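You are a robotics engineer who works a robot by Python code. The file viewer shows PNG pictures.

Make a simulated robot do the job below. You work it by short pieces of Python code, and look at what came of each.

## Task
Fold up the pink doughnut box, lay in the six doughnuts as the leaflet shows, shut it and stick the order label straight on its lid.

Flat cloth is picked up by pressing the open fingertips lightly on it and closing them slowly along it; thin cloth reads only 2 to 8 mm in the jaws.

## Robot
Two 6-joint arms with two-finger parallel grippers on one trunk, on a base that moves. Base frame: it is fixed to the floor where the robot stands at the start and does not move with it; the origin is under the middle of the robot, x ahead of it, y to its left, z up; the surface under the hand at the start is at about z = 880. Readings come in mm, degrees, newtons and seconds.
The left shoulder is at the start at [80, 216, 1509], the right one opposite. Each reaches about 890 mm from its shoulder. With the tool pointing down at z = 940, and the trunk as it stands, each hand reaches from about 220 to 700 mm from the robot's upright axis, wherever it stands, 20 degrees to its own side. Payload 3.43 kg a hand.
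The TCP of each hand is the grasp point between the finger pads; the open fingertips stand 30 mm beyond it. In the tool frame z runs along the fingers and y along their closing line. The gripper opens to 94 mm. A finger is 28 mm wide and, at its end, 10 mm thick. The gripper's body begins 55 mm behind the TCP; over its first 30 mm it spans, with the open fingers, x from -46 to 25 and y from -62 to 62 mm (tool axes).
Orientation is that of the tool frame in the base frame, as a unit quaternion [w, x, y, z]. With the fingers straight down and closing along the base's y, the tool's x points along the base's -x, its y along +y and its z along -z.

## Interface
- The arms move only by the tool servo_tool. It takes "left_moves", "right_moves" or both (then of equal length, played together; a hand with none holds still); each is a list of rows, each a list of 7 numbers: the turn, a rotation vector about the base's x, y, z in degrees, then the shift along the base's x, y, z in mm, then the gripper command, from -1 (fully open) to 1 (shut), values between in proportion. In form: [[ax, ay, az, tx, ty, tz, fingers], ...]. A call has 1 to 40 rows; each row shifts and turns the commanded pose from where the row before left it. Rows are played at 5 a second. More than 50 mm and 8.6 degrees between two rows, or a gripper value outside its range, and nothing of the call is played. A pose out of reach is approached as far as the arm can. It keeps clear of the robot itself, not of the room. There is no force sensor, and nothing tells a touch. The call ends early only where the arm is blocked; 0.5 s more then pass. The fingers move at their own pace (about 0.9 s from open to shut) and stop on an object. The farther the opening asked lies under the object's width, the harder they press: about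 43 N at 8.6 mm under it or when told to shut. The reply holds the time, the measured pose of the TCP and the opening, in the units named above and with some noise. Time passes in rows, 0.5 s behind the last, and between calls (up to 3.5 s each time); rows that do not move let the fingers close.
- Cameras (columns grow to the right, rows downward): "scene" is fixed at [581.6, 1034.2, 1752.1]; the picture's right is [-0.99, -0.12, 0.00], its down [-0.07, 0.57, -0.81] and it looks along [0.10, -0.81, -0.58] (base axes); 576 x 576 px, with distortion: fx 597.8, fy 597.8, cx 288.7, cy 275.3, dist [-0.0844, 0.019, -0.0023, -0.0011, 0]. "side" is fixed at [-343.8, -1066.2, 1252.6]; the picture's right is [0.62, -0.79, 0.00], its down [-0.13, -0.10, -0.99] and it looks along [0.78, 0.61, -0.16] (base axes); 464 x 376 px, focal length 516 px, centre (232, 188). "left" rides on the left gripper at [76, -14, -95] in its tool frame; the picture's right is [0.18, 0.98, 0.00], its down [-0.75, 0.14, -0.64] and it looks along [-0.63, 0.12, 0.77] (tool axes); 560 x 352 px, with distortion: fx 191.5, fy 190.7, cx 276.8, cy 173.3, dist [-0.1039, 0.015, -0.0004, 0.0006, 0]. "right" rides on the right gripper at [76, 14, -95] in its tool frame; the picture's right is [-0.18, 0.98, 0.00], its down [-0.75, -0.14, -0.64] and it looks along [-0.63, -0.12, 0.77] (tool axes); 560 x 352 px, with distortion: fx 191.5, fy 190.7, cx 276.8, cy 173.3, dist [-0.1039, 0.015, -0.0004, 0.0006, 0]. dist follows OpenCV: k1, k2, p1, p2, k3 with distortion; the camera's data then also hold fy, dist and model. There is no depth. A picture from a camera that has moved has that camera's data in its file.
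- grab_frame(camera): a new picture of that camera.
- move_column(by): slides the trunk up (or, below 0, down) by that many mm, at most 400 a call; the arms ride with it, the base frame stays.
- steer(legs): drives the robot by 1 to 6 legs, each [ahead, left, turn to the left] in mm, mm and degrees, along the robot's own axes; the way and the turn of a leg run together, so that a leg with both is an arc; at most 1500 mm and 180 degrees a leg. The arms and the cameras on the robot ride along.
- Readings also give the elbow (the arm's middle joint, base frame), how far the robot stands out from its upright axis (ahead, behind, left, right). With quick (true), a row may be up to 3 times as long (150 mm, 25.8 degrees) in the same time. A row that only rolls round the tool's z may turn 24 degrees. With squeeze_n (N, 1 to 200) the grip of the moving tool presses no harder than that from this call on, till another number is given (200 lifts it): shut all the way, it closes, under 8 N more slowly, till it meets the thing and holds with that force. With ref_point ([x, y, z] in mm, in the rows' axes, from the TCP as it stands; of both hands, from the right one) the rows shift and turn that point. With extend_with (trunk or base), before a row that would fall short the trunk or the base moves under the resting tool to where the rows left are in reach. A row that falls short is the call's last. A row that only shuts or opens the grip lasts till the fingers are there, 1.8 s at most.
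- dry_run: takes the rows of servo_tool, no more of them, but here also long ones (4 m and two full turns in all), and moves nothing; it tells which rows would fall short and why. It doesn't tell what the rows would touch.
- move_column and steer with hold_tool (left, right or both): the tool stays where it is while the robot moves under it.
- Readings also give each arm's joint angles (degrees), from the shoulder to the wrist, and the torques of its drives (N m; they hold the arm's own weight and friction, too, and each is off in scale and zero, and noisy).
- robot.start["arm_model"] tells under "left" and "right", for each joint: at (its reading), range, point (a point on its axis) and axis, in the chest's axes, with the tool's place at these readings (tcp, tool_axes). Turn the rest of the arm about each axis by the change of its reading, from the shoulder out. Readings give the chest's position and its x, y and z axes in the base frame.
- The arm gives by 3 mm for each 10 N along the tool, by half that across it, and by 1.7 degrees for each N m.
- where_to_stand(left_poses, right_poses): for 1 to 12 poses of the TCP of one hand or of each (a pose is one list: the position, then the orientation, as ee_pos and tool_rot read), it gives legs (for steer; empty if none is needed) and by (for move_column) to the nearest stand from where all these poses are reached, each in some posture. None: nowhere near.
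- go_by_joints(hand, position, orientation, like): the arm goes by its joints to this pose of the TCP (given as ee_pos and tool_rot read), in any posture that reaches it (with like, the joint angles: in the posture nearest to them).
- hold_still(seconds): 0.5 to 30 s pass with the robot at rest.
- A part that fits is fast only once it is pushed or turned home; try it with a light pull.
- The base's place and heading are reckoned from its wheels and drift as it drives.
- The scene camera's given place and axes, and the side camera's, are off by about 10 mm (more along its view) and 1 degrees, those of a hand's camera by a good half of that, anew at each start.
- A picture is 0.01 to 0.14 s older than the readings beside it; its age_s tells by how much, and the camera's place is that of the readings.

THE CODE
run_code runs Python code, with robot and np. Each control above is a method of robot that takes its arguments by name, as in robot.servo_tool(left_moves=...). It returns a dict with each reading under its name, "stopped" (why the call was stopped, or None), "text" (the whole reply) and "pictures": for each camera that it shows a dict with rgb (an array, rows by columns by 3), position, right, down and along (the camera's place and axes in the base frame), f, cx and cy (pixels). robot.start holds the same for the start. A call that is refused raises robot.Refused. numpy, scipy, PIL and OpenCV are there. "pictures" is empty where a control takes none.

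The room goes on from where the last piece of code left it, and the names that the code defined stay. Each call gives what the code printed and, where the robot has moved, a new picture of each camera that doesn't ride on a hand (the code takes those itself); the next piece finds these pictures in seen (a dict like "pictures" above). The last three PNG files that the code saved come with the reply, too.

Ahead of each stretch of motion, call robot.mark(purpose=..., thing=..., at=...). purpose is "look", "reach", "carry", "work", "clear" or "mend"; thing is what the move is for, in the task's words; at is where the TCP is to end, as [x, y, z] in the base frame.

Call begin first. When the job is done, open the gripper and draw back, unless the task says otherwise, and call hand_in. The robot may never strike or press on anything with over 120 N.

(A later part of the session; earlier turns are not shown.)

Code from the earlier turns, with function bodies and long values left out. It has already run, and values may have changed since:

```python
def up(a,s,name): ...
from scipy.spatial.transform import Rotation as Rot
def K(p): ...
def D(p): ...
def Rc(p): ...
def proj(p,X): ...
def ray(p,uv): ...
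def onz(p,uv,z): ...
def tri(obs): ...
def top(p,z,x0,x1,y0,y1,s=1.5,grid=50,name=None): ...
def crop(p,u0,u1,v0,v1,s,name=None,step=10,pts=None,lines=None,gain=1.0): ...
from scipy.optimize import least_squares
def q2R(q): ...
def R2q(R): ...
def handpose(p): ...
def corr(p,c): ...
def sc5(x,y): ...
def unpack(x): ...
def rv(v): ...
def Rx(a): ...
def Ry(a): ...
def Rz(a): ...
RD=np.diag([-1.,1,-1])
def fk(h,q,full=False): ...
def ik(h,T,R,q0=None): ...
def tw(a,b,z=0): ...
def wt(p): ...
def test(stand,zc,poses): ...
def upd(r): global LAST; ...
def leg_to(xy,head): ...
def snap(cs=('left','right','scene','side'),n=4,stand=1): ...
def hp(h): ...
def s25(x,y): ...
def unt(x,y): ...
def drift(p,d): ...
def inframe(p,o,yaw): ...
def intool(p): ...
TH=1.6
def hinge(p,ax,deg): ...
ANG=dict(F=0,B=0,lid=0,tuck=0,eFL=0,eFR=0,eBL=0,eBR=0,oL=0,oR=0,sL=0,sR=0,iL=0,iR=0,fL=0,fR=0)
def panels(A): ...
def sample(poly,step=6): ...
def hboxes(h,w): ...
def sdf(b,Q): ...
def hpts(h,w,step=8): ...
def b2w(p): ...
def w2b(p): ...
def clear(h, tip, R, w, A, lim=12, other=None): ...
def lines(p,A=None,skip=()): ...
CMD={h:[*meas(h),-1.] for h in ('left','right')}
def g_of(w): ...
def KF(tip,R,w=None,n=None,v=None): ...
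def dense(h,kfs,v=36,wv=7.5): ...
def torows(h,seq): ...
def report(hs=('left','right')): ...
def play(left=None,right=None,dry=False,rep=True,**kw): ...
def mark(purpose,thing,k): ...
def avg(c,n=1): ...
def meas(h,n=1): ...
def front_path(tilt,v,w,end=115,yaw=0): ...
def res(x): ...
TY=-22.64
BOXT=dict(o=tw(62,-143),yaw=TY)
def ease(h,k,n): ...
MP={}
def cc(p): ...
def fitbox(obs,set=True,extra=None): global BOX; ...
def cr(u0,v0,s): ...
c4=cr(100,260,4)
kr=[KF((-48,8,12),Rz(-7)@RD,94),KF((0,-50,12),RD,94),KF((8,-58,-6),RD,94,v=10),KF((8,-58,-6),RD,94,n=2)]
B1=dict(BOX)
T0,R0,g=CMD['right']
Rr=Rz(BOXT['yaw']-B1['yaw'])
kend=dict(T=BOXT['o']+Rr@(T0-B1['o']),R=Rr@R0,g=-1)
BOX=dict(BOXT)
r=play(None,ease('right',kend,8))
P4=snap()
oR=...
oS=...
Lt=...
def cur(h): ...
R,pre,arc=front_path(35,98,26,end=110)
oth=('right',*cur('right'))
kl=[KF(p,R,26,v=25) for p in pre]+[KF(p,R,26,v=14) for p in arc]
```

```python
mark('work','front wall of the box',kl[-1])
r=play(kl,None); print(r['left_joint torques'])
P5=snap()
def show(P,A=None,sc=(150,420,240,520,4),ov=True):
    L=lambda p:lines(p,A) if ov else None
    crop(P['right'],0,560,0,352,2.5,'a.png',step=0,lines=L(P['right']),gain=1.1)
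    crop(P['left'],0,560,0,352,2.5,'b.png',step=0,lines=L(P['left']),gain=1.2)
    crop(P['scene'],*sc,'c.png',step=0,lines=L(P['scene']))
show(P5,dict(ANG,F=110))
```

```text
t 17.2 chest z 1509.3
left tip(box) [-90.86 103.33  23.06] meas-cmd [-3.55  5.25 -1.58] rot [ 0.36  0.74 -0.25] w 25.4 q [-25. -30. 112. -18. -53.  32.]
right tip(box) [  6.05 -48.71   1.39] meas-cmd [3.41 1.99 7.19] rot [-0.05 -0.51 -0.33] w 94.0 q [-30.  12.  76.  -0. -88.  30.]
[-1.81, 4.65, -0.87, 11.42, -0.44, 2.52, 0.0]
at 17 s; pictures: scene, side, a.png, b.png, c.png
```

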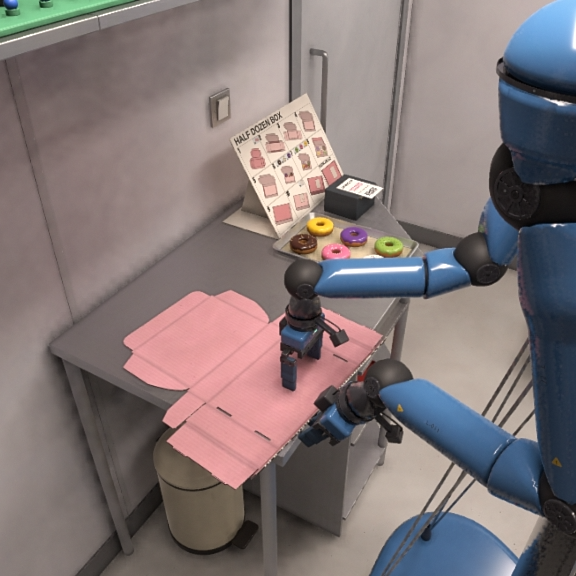

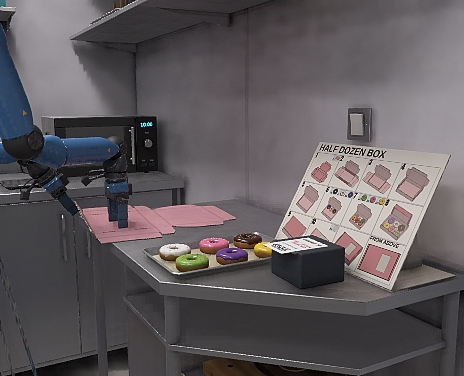

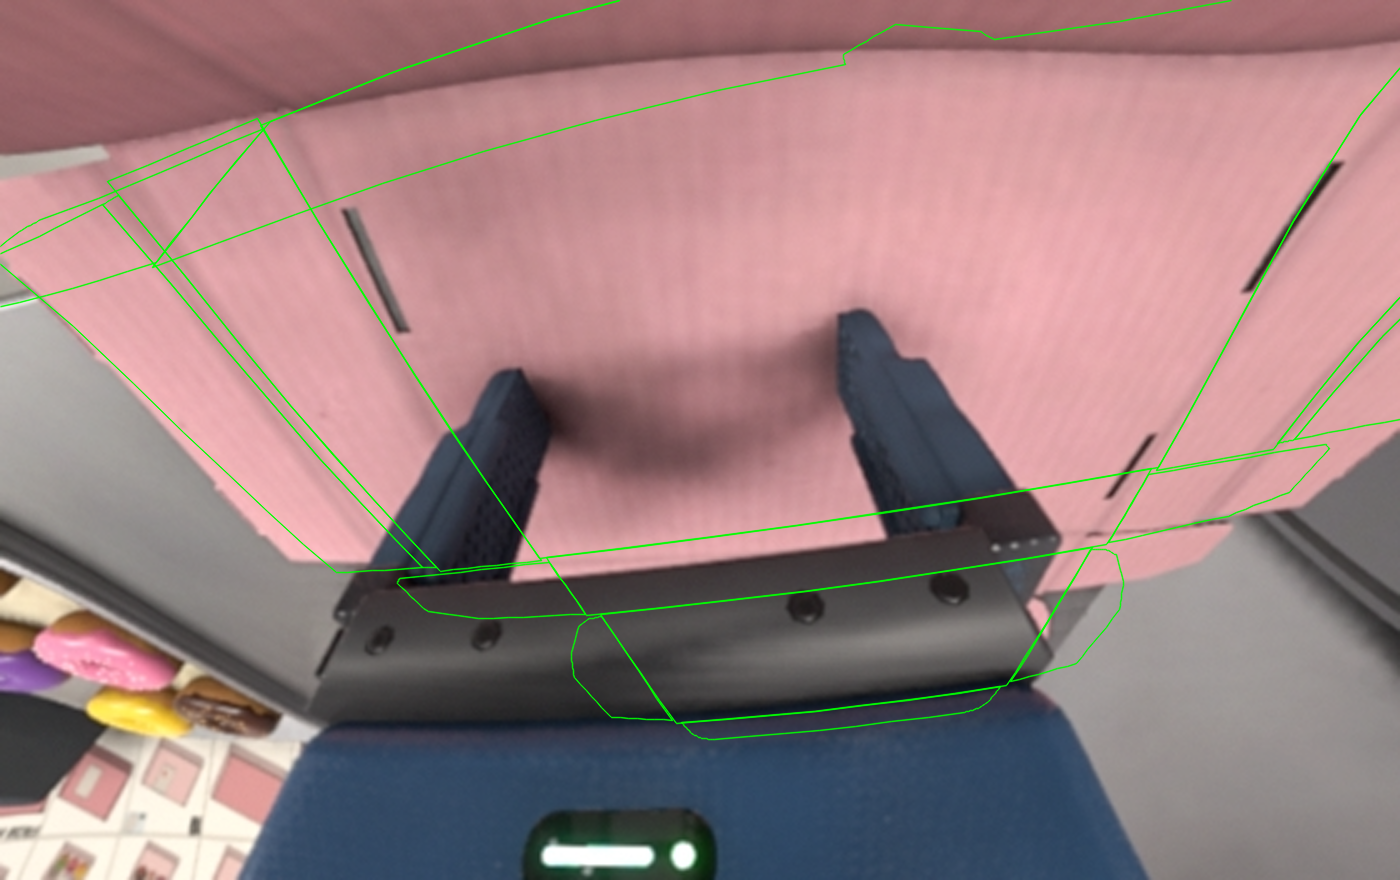

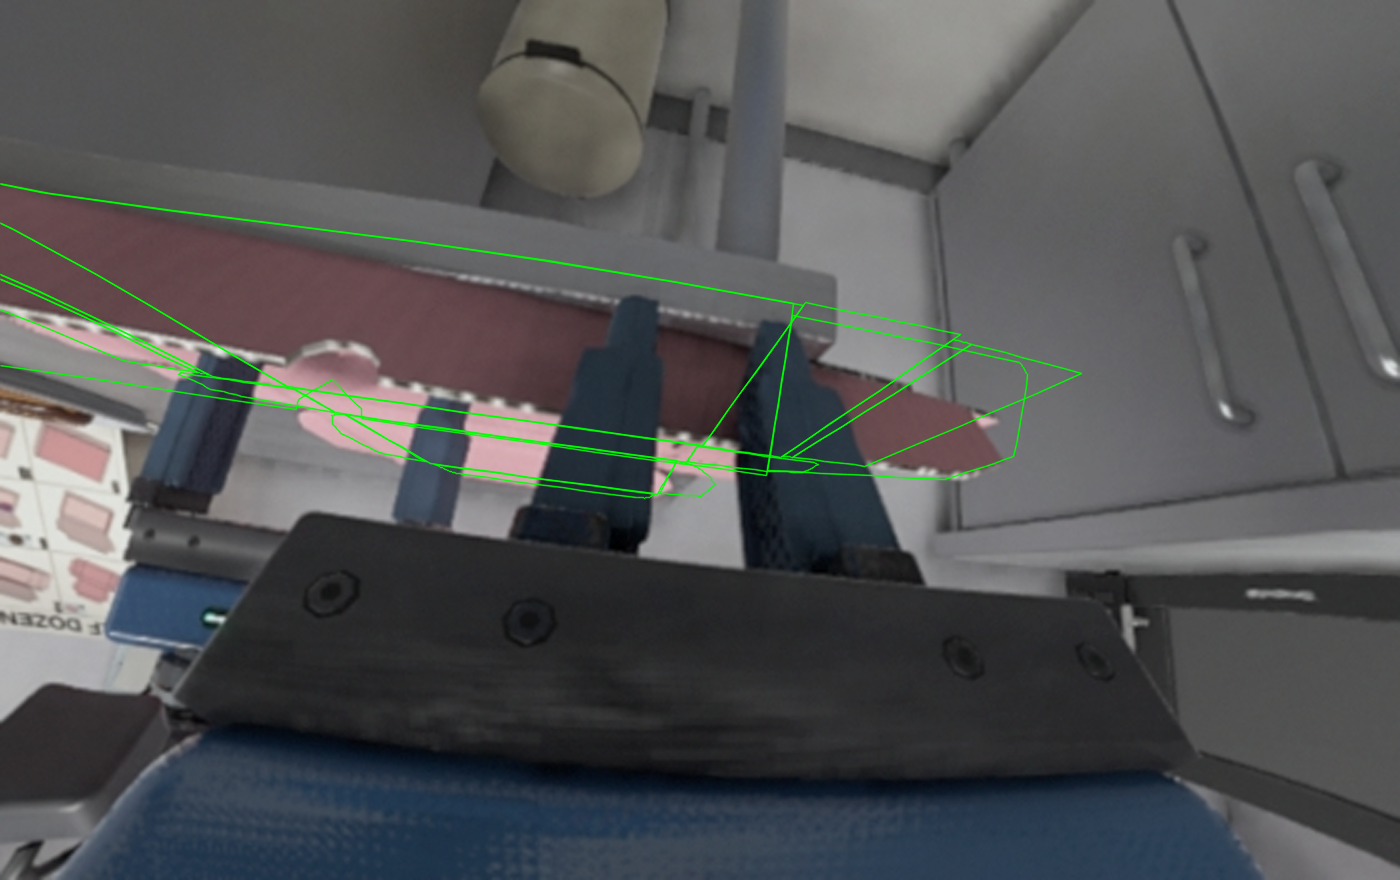

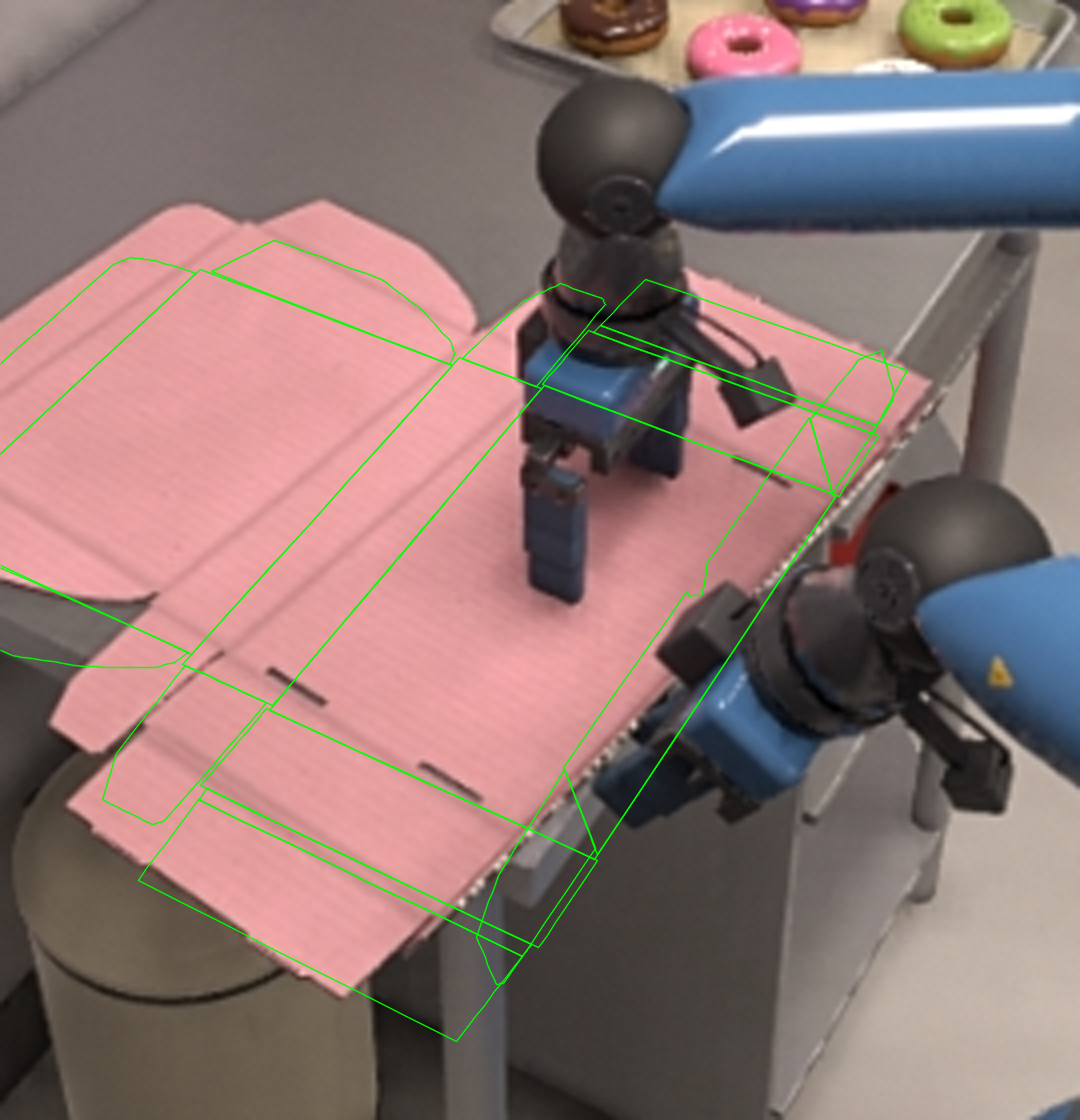

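```python
def frames(A):
    z=TH/2; F={'base':np.eye(4)}
    F['F']=hinge((-87.5,0,z),(0,1,0),A['F']); F['B']=hinge((87.5,0,z),(0,-1,0),A['B'])
    F['lid']=F['B']@hinge((140,0,z),(0,-1,0),A['lid']); F['tuck']=F['lid']@hinge((312,0,z),(0,-1,0),A['tuck'])
    for s,n in ((1,'L'),(-1,'R')):
        for m in 'FB': F['e'+m+n]=F[m]@hinge((0,s*130,z),(s,0,0),A['e'+m+n])
        F['o'+n]=hinge((0,s*133,z),(s,0,0),A['o'+n]); F['s'+n]=F['o'+n]@hinge((0,s*186,z),(s,0,0),A['s'+n]); F['i'+n]=F['s'+n]@hinge((0,s*193,z),(s,0,0),A['i'+n])
        F['f'+n]=F['lid']@hinge((0,s*122.5,z),(s,0,0),A['f'+n])
    return F
def fit(obs,free=(),pose=True,set=True,quiet=False):
    """obs: (picture, panel, (u,v) or ((u,v),(u,v)), pixel)"""
    global BOX,ANG
    qs={id(o[0]):cc(o[0]) for o in obs}
    def un(x):
        A=dict(ANG); A.update(zip(free,x[3:])); return dict(o=np.array([x[0],x[1],BOX['o'][2]]),yaw=x[2]),A
    x0=np.array([*BOX['o'][:2],BOX['yaw']]+[ANG[k] for k in free],float)
    def f(x):
        B,A=un(x); F=frames(A); r=[]; Rb=Rz(B['yaw'])
        for p,pn,m,uv in obs:
            q=qs[id(p)]
            if isinstance(m,str): m=MP[m]
            m=np.array(m,float); w=lambda t:B['o']+Rb@(F[pn]@np.array([t[0],t[1],t[2] if len(t)>2 else TH/2,1]))[:3]
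            if m.ndim==1: r+=list(proj(q,w(m))-uv)
            else:
                n=np.cross(w(m[0])-q['position'],w(m[1])-q['position']); r.append(q['f']*ray(q,uv)@n/np.linalg.norm(n))
        return np.r_[r,(x[:3]-x0[:3])*(1e-3 if pose else 30),(x[3:]-x0[3:])*1e-3]
    s=least_squares(f,x0,loss='soft_l1'); B,A=un(s.x)
    sd=np.sqrt(np.diag(np.linalg.pinv(s.jac.T@s.jac)))
    print('box table frame',wt(B['o'])[:2],round(B['yaw']-TY,2),{k:round(float(A[k]),1) for k in free},'sd',sd.round(1))
    if not quiet: print('  res',s.fun[:-len(x0)].round(1))
    if set: BOX,ANG=B,A
    return B,A
c4=cr(150,240,4); ANG['F']=70
pr,pl,ps=P5['right'],P5['left'],P5['scene']
ob=[(pr,'base',n,s25(*uv)) for n,uv in {'sRFf':(349,209),'sRFb':(403,332),'sLFf':(1336,163),'sLFb':(1247,292),'sLBf':(1152,435),'sLBb':(1109,497),'iRB':(292,560)}.items()]
ob+=[(ps,'base',n,c4(*uv)) for n,uv in {'sLBb':(268,670),'sLBf':(326,703),'sLFb':(419,764),'sLFf':(483,800),'iLB':(66,803),'iLF':(346,997),'bBL':(223,653)}.items()]
EF=((-140,-130),(-140,130))
ob+=[(pl,'F',EF,s25(100,325)),(pl,'F',EF,s25(500,401)),(pl,'F',EF,s25(700,440)),(ps,'F',EF,c4(790,562)),(ps,'F',EF,c4(520,840))]
fit(ob,['F']); report()
show(P5)
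```

```text
box table frame [  86.63 -152.56] -7.19 {'F': 58.3} sd [0.5 0.6 0.1 0.7]
  res [ 1.5 -0.   1.5 -0.8 -4.6 -0.1 -3.1 -0.9 -1.5 -1.5 -1.7 -0.8  0.8 -1.8  0.3  0.8 -0.3  1.3 -0.1  0.7 -1.   1.1  0.9  0.8 -1.1 -0.1  0.7  0.1 -0.8 -0.4  0.6
 -0.1  1.2]
left tip(box) [-123.14   90.73   23.06] meas-cmd [-4.24  4.7  -1.58] rot [ 0.25  0.78 -0.25] w 25.4 q [-25. -30. 112. -18. -53.  32.]
right tip(box) [ -6.03 -46.35   1.39] meas-cmd [3.1  2.44 7.19] rot [ 0.02 -0.51 -0.33] w 94.0 q [-30.  12.  76.  -0. -88.  30.]
at 17 s; pictures: a.png, b.png, c.png
```

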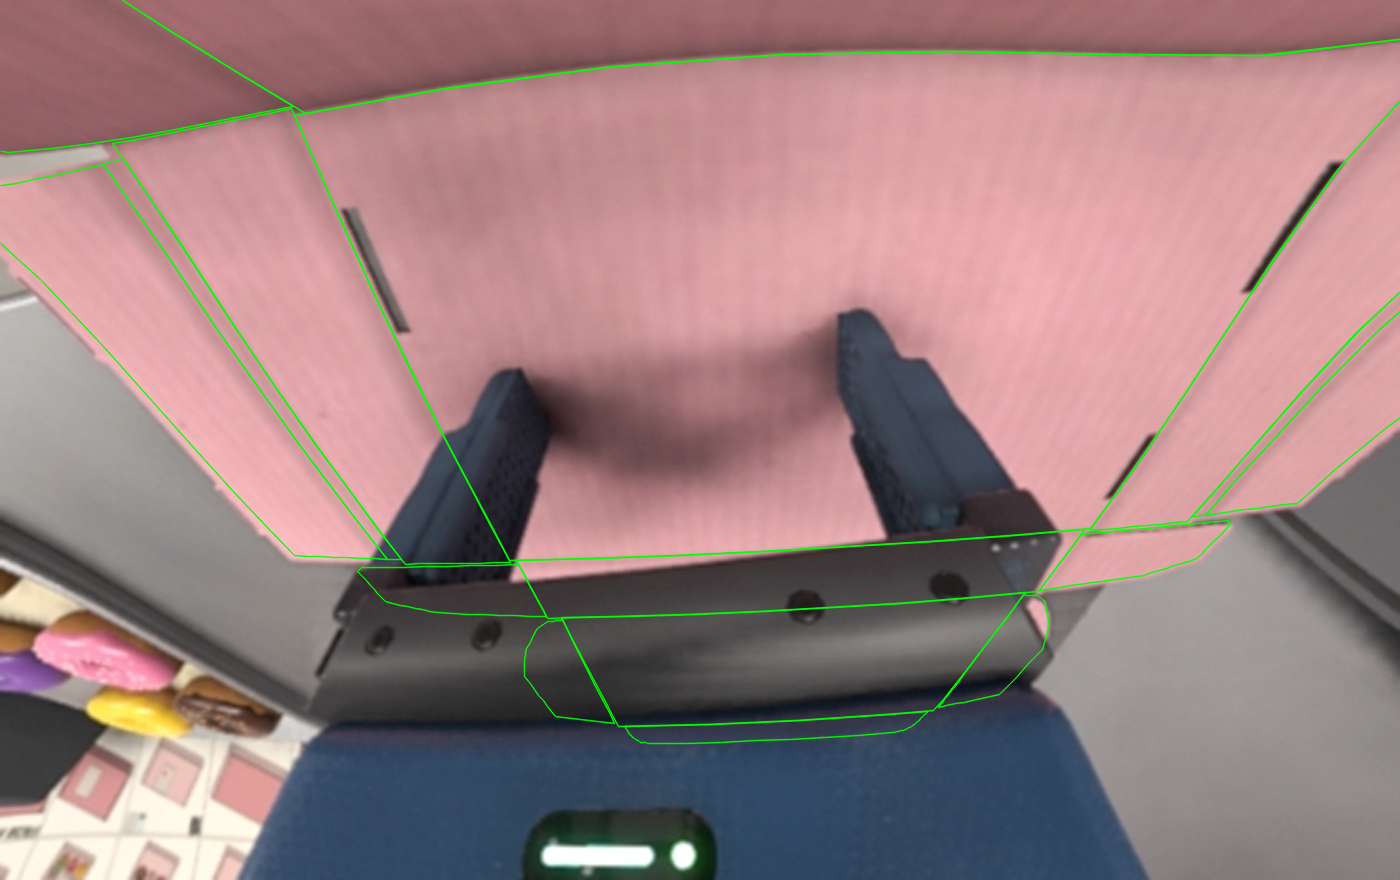

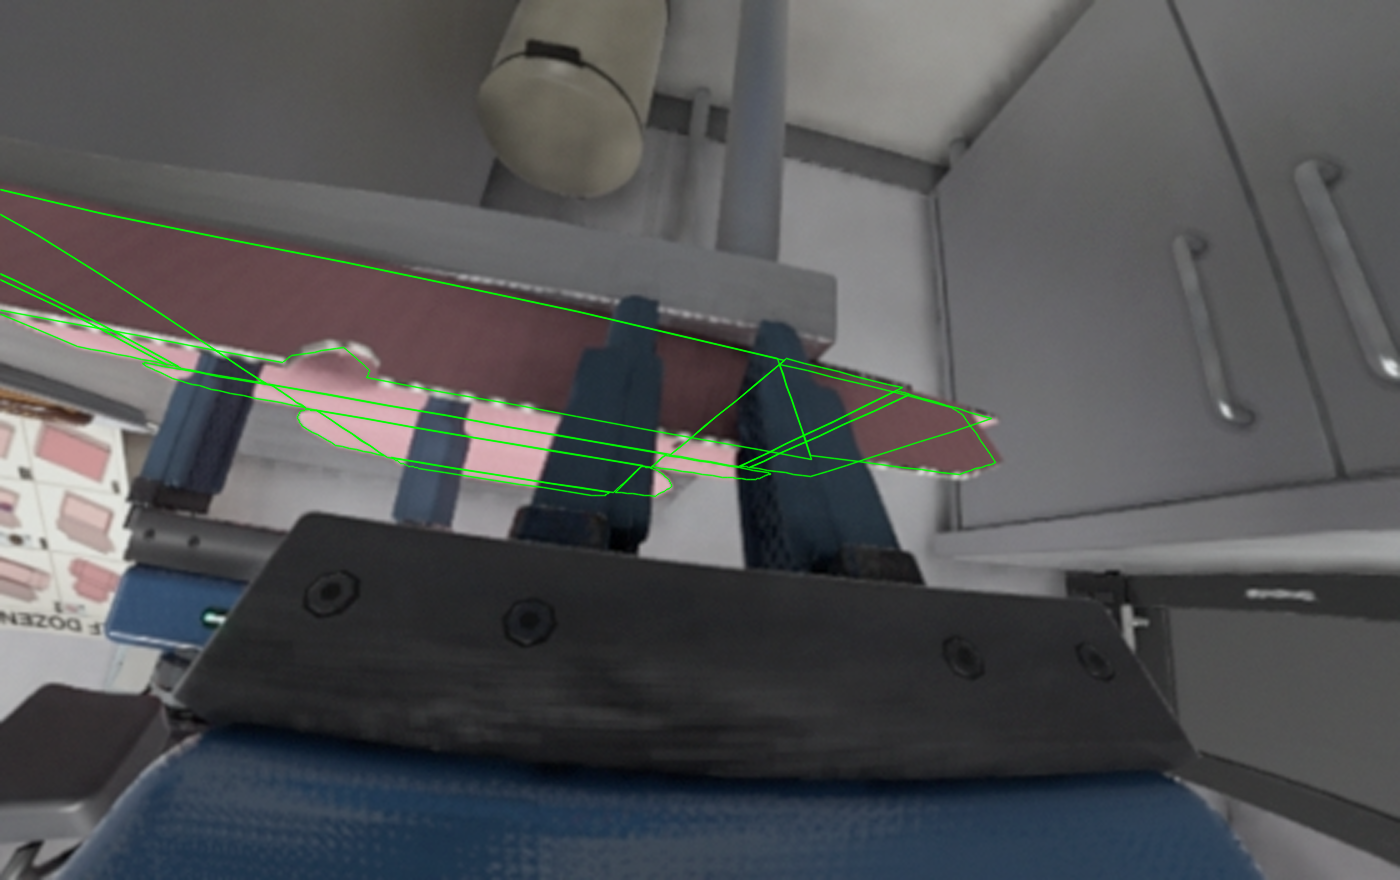

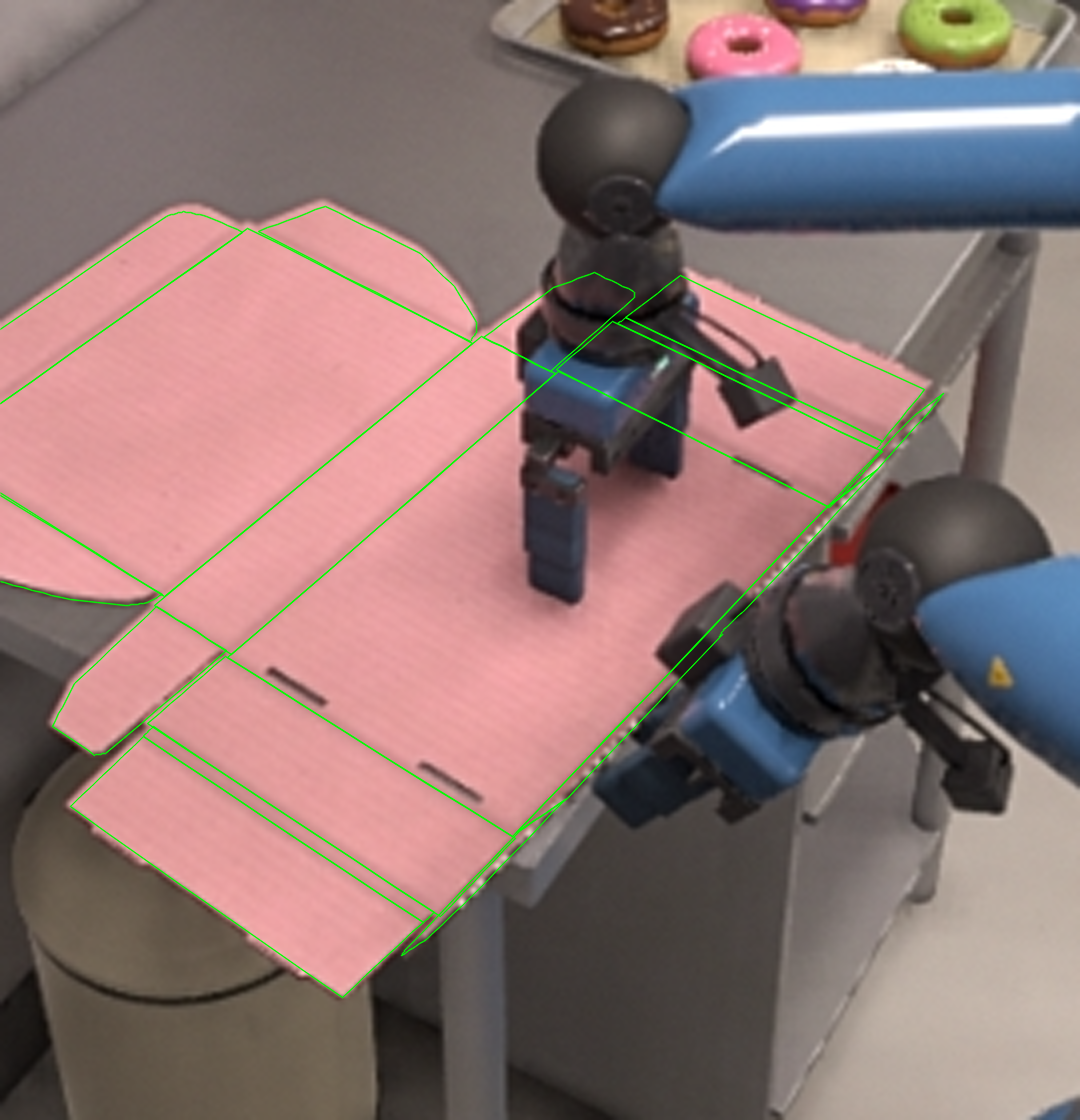

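```python
RL90=Rz(-90)@RD   # camera on the left, fingers closing along u
print(RL90[:,0])
def wallpose(th,v,r=12,base=RL90):
    t=np.radians(th); return np.array([-87.5-r*np.cos(t),v,TH/2+r*np.sin(t)]),Ry(th-90)@base
p,R=wallpose(58,88,75)
tip,Rc_,w=cur('left')
kl=[KF(tip+[-28,0,4],Rc_,26,v=15),KF((-165,90,45),Rot.from_rotvec(Rc_[:,2]*np.radians(20)).as_matrix()@Rc_,40,v=25)]
print(Rot.from_matrix(Rc_.T@R).as_rotvec(degrees=True))
kl.append(KF(p+[-8,0,-5],R,70))
seq=dense('left',kl,wv=8.3)
for T_,R_,g in seq[1::2]:
    Rb=Rz(-BOX['yaw'])@R_; print(w2b(T_+30*R_[:,2]),clear('left',w2b(T_+30*R_[:,2]),Rb,(1-g)*47,dict(ANG,F=40),other=('right',*cur('right'))))
play(seq,None,dry=True)
play(kl+[KF(*wallpose(58,88),70),KF(*wallpose(90,88),0),KF(*wallpose(125,88),0)],None,dry=True)
```

```text
[-0.  1.  0.]
[ 5.91 -1.13 96.59]
[-146.57   86.     28.86] [('F', 'tip+', 9.6), ('F', 'tip-', 5.0)]
[-158.86   88.67   39.62] []
[-162.02   89.8    46.44] []
[-156.07   89.4    49.32] []
[-150.12   89.     52.2 ] []
[-144.17   88.6    55.08] []
[-138.22   88.2    57.96] []
15 rows; every row is in reach
28 rows; every row is in reach
at 17 s; pictures: scene, side
```

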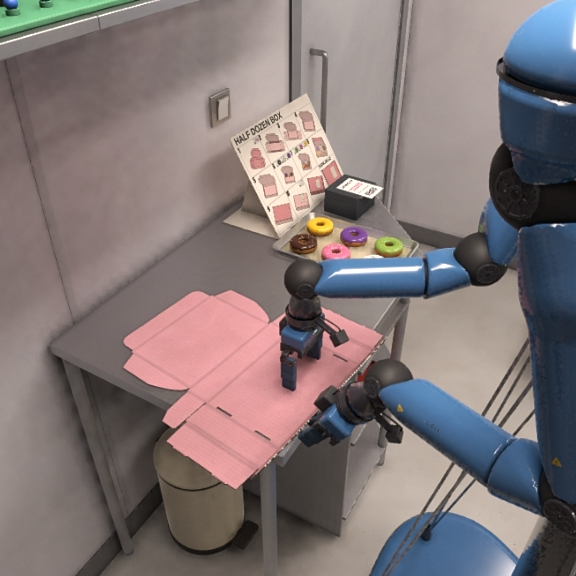

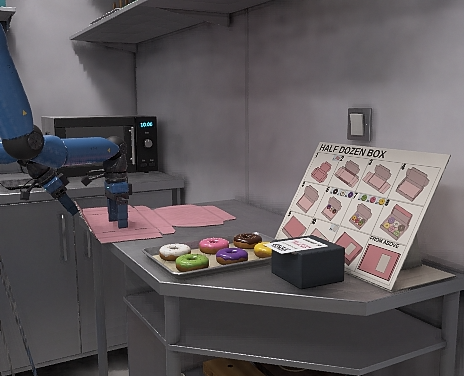

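```python
mark('reach','front wall of the box',kl[-1])
r=play(seq,None); print(r['left_joint torques'],r['right_joint torques'])
P6=snap(); show(P6,dict(ANG,F=35))
```

```text
t 20.7 chest z 1509.4
left tip(box) [-136.33   89.91   58.69] meas-cmd [-1.    1.8  -0.66] rot [0.11 0.2  0.22] w 69.7 q [-19. -33. 122.  -7. -58. -76.]
right tip(box) [ -7.34 -47.88   1.69] meas-cmd [1.87 0.97 7.48] rot [-0.08 -0.35 -0.19] w 93.9 q [-30.  12.  76.  -0. -88.  30.]
[-1.2, 0.04, -0.81, 8.08, -0.38, 0.65, -0.04] [-1.51, 6.12, -0.66, 2.26, 0.24, -0.59, -0.02]
at 21 s; pictures: scene, side, a.png, b.png, c.png
```

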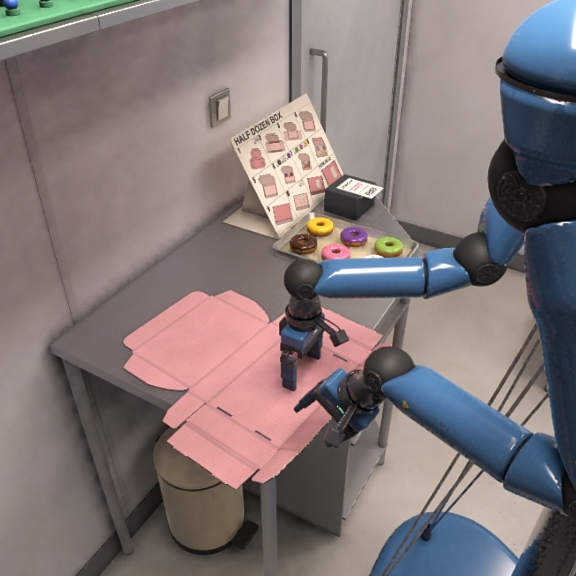

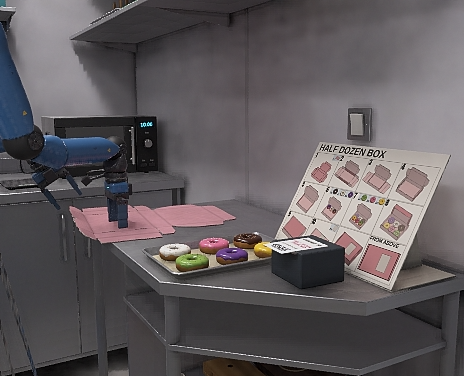

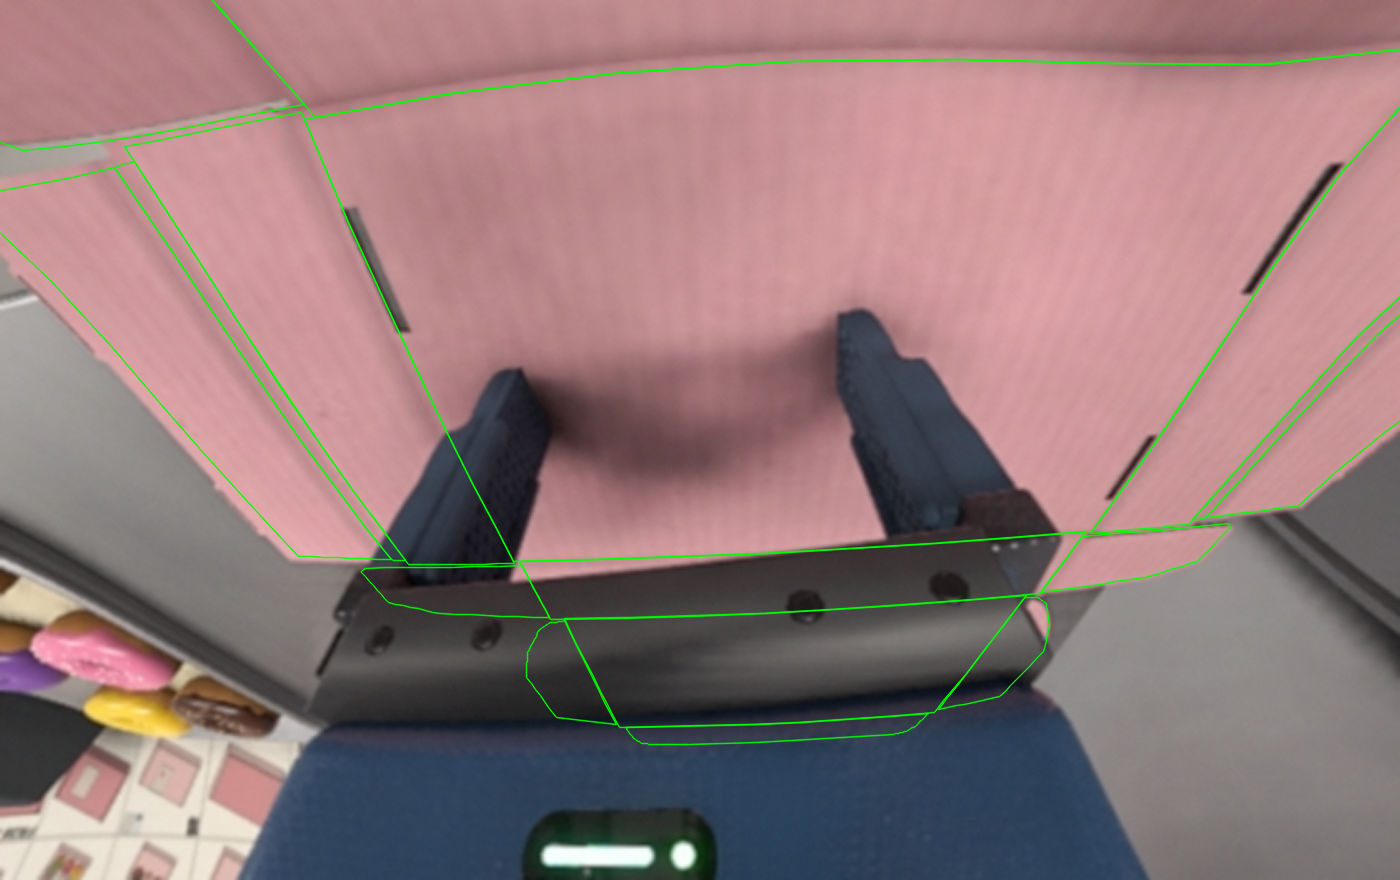

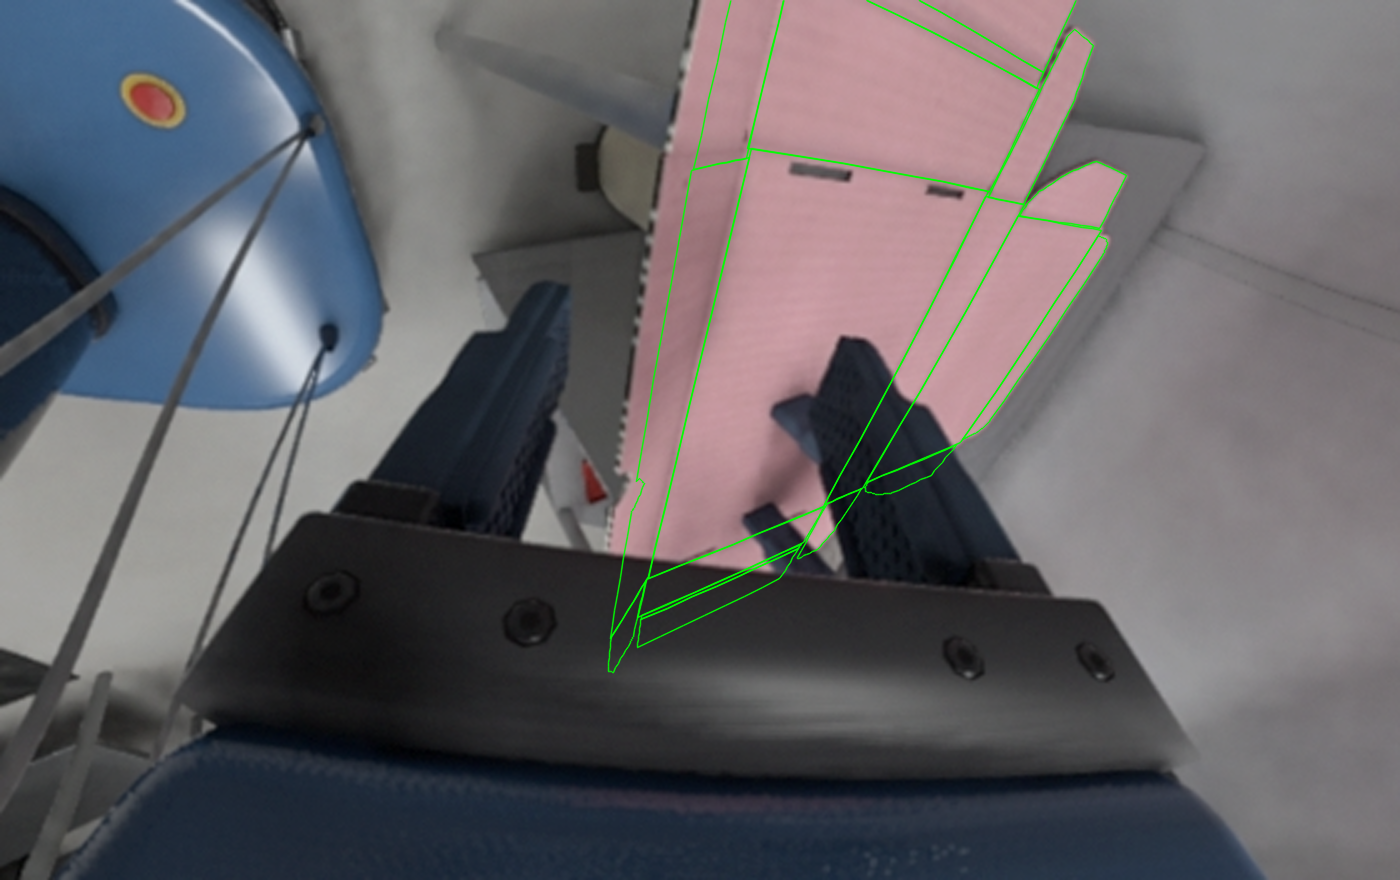

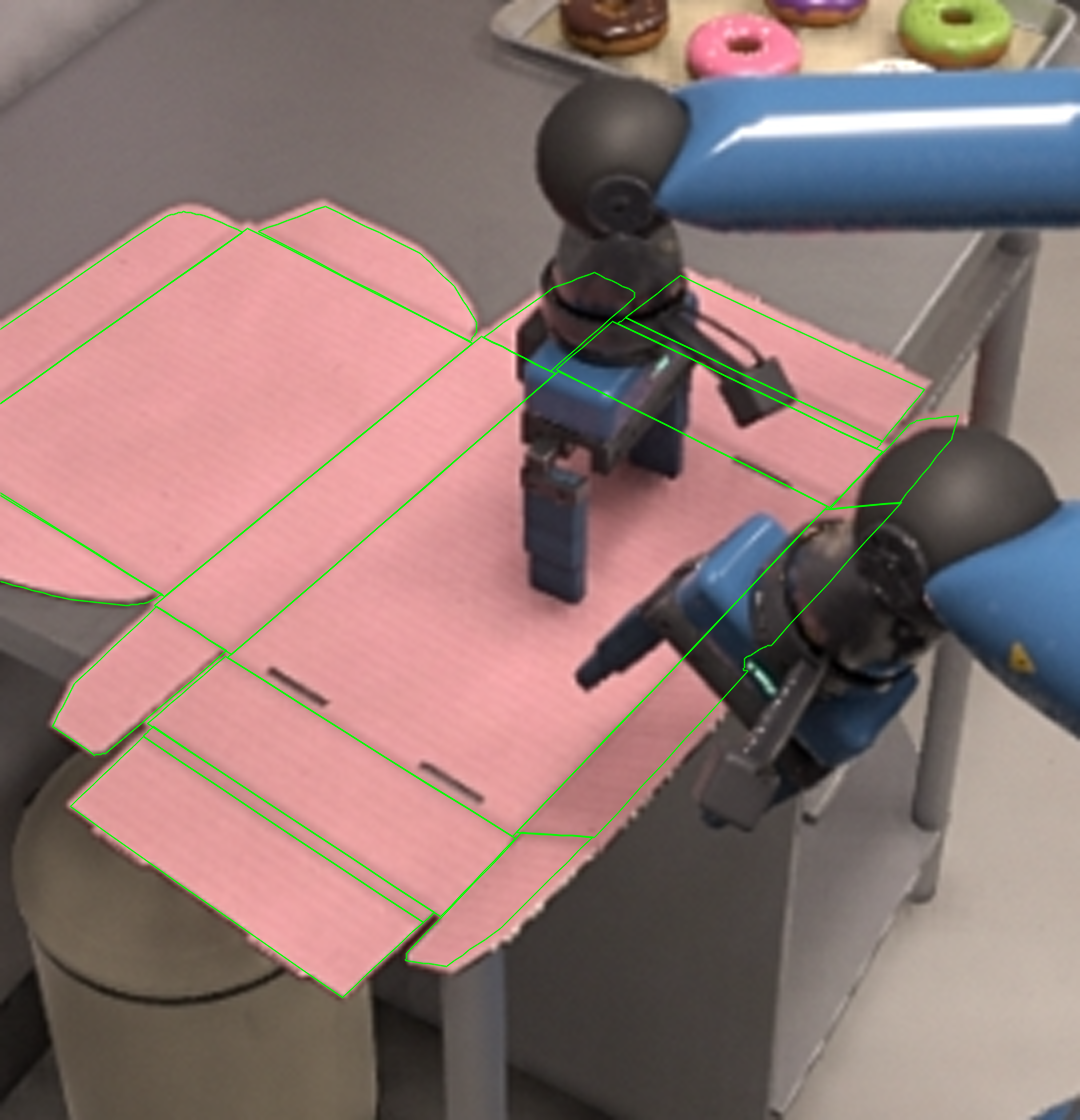

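```python
pl,ps=P6['left'],P6['scene']
ob=[(pl,'base','sLFf',s25(791,170)),(pl,'base','sLFb',s25(851,176)),(pl,'base','sLBf',s25(927,190)),(pl,'base','sLBb',s25(963,193))]
ob+=[(ps,'base',n,c4(*uv)) for n,uv in {'sLBb':(268,670),'sLBf':(326,703),'sLFb':(419,764),'sLFf':(483,800),'iLB':(66,803),'iLF':(346,997),'bBL':(223,653)}.items()]
ob+=[(pl,'F',EF,s25(655,215)),(pl,'F',EF,s25(630,400)),(ps,'F',EF,c4(620,832)),(ps,'F',EF,c4(690,757))]
ANG['F']=30; fit(ob,['F'])
kl=[KF(*wallpose(55,88,14),64,v=22),KF(*wallpose(58,88,14),30,n=2),KF(*wallpose(60,88,14),0,n=2),KF(*wallpose(60,88,14),0,n=1)]
print(clear('left',*wallpose(55,88,14),64,ANG))
mark('reach','front wall of the box',kl[-1])
r=play(kl,None); print(r['left_joint torques'],r['right_joint torques'])
P7=snap(); show(P7,dict(ANG,F=60))
```

```text
box table frame [  87.3  -152.84] -6.81 {'F': 25.6} sd [1.1 0.8 0.4 1.2]
  res [ 0.6  0.3  0.7  1.1  0.2 -0.1  0.3  1.   0.3  0.9 -0.2  1.4  0.1  0.6 -0.7  0.9  1.1  1.2 -0.3 -0.1  0.6  0.3 -0.1  0.2  0.2 -0.3]
[('F', 'tip-', 7.8), ('F', 'fing-', 6.2)]
t 22.4 chest z 1508.1
left tip(box) [-92.08  89.64  22.94] meas-cmd [1.64 1.67 9.55] rot [ 0.68 -1.74 -1.21] w 3.4 q [-17. -25. 110.  -6. -54. -80.]
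right tip(box) [ -8.07 -47.79  -0.03] meas-cmd [2.17 0.75 5.77] rot [-0.01 -0.34 -0.05] w 93.9 q [-30.  12.  76.  -0. -88.  30.]
[-1.81, -2.46, -0.91, -1.01, 1.52, -1.76, 0.8] [-1.31, 6.71, -0.53, 2.49, 0.3, -0.5, -0.1]
at 22 s; pictures: scene, side, a.png, b.png, c.png
```

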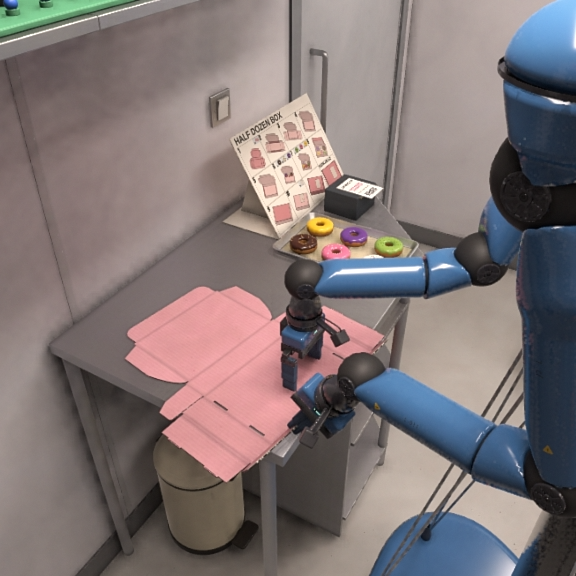

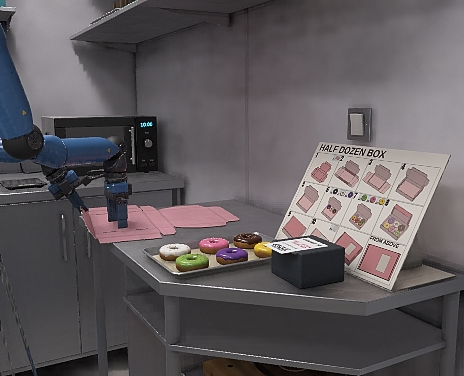

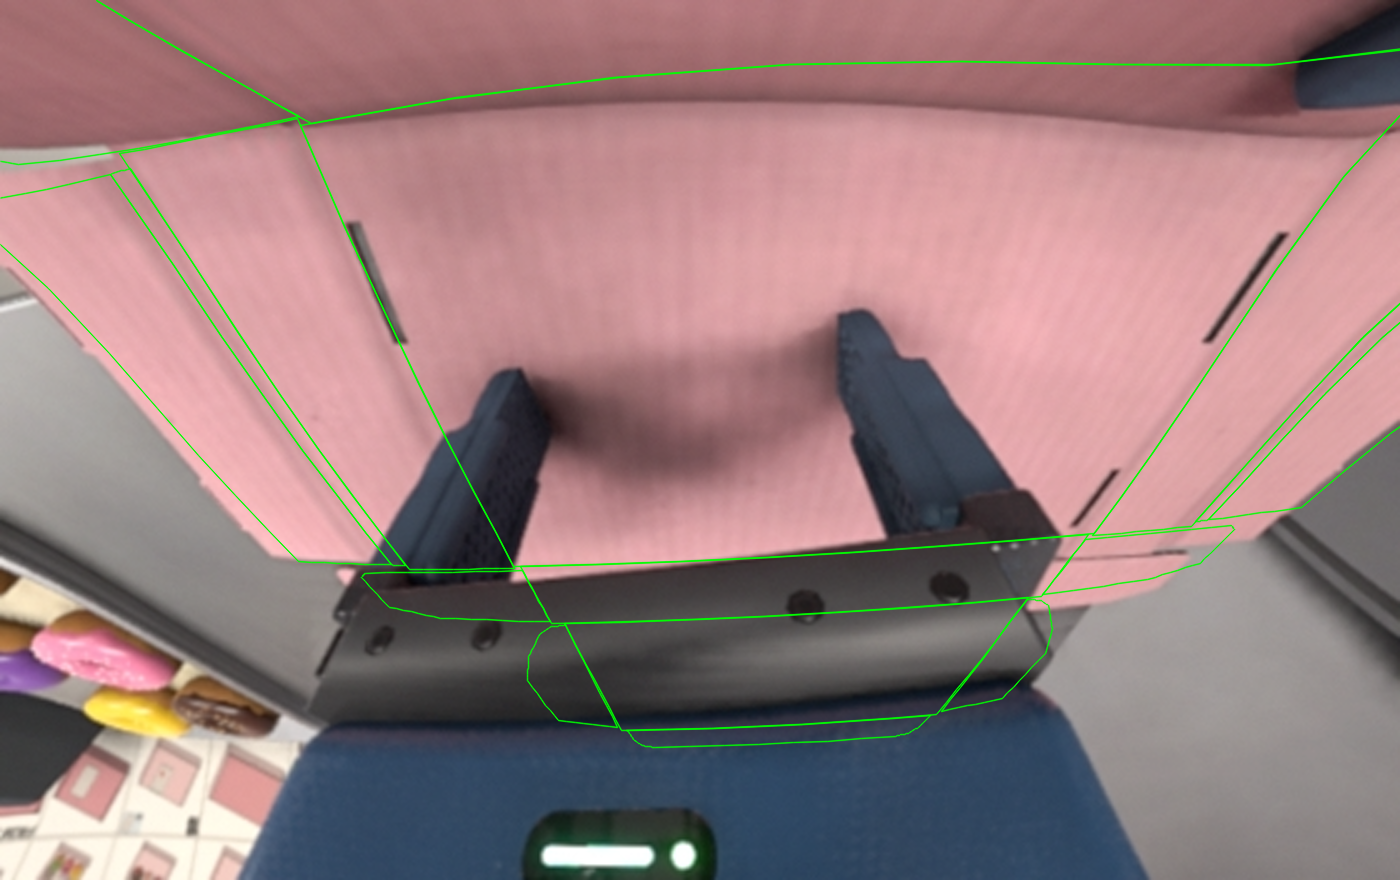

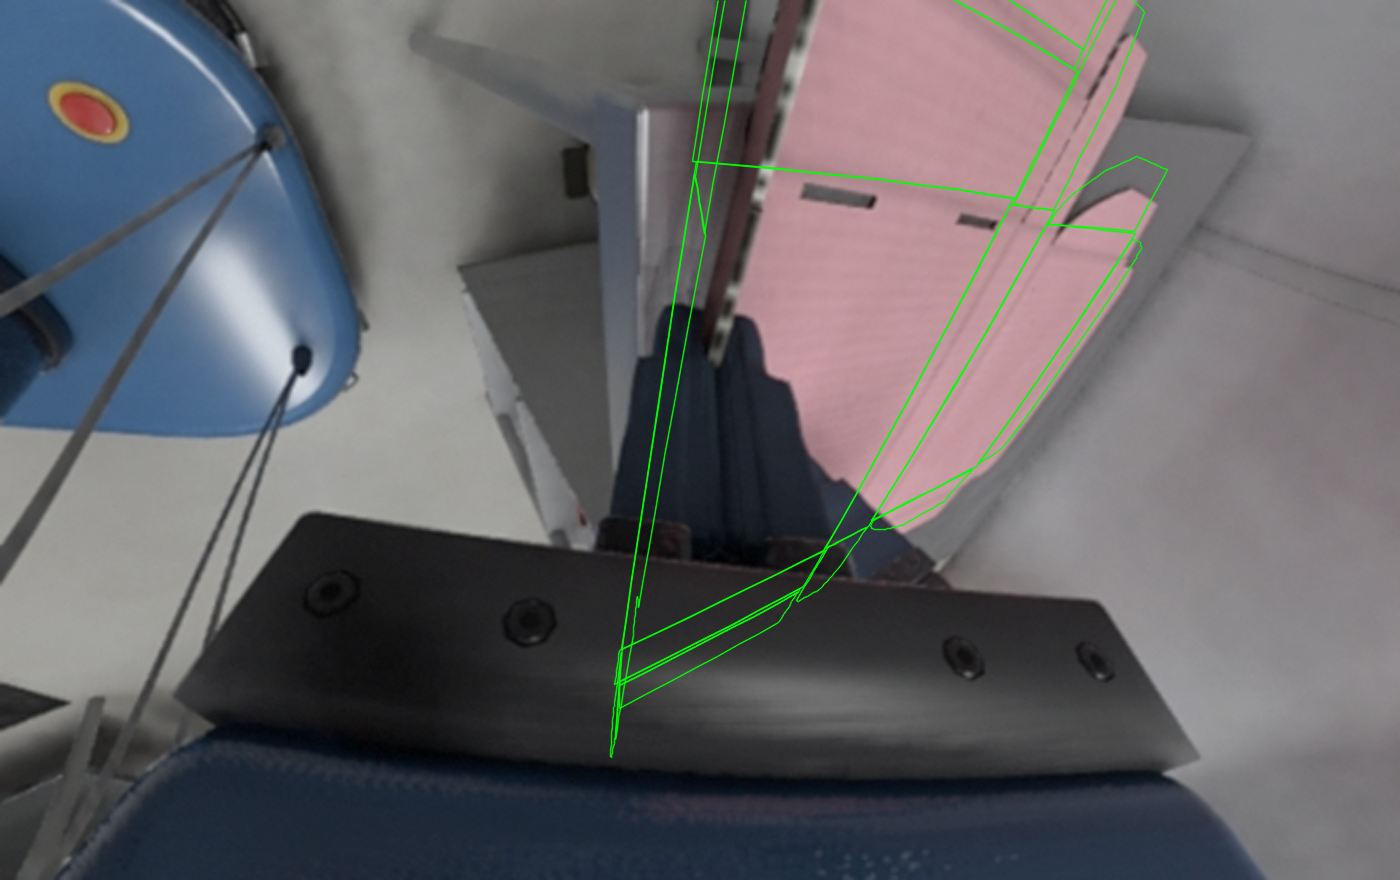

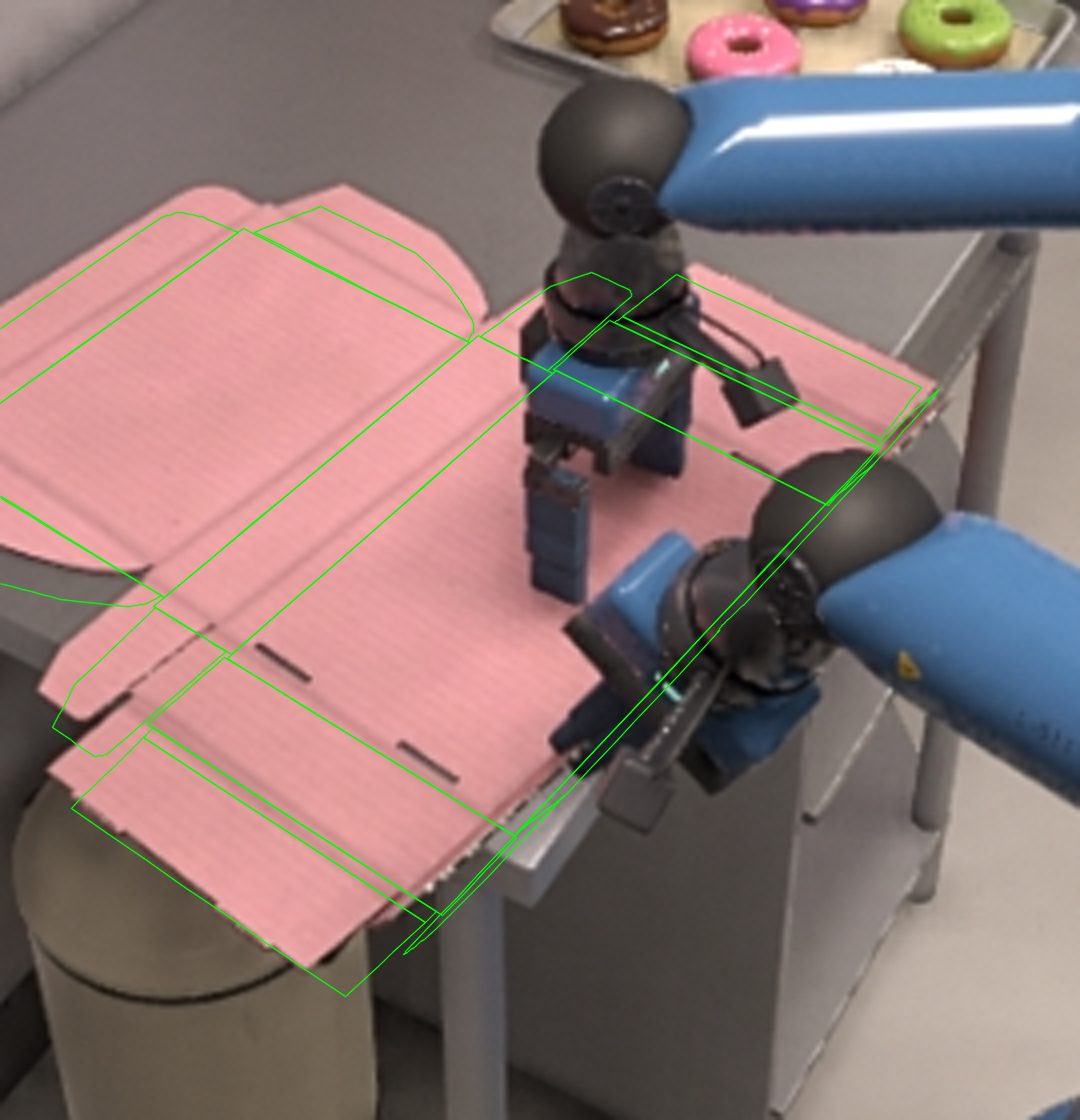

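```python
pr,pl,ps=P7['right'],P7['left'],P7['scene']
ob=[(pl,'base',n,s25(*uv)) for n,uv in {'sLFf':(803,191),'sLFb':(874,201),'sLBf':(959,219),'sLBb':(996,225)}.items()]
ob+=[(pr,'base',n,s25(*uv)) for n,uv in {'sRFf':(353,223),'sRFb':(401,343),'sLFf':(1283,233),'sLFb':(1208,342),'sLBf':(1115,470),'sLBb':(1075,525)}.items()]
ob+=[(ps,'base',n,c4(*uv)) for n,uv in {'sLBb':(256,645),'sLBf':(311,681),'sLFb':(398,742),'sLFf':(458,780),'iLB':(48,772),'iLF':(307,968),'bBL':(214,626)}.items()]
ob+=[(pl,'F',EF,s25(803,30)),(pl,'F',EF,s25(735,290)),(ps,'F',EF,c4(520,810)),(ps,'F',EF,c4(440,880))]
ANG['F']=58; fit(ob,['F']); report()
T,R=meas('left'); print(Rz(-BOX['yaw'])@R)
```

```text
box table frame [  95.32 -158.47] -10.17 {'F': 54.3} sd [0.4 0.3 0.1 0.7]
  res [-1.   0.3 -0.8  1.  -1.9 -0.2 -1.7  0.3  2.2  0.   1.7 -0.3 -0.5  0.4 -0.6  0.2  0.9 -0.6 -0.5  0.4  0.1  0.7 -0.5  0.8 -0.3  0.9 -1.   1.3  0.8 -0.5 -0.8
  0.   0.3  0.2 -0.8  1.  -0.5  0.3]
left tip(box) [-106.06   88.21   22.94] meas-cmd [1.54 1.76 9.55] rot [ 0.78 -1.7  -1.21] w 3.4 q [-17. -25. 110.  -6. -54. -80.]
right tip(box) [-14.14 -44.07  -0.03] meas-cmd [2.12 0.87 5.77] rot [ 0.01 -0.34 -0.05] w 93.9 q [-30.  12.  76.  -0. -88.  30.]
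[[-0.04  0.85  0.53]
 [ 1.    0.03  0.03]
 [ 0.01  0.53 -0.85]]
at 22 s; pictures: none, as the robot has not moved
```

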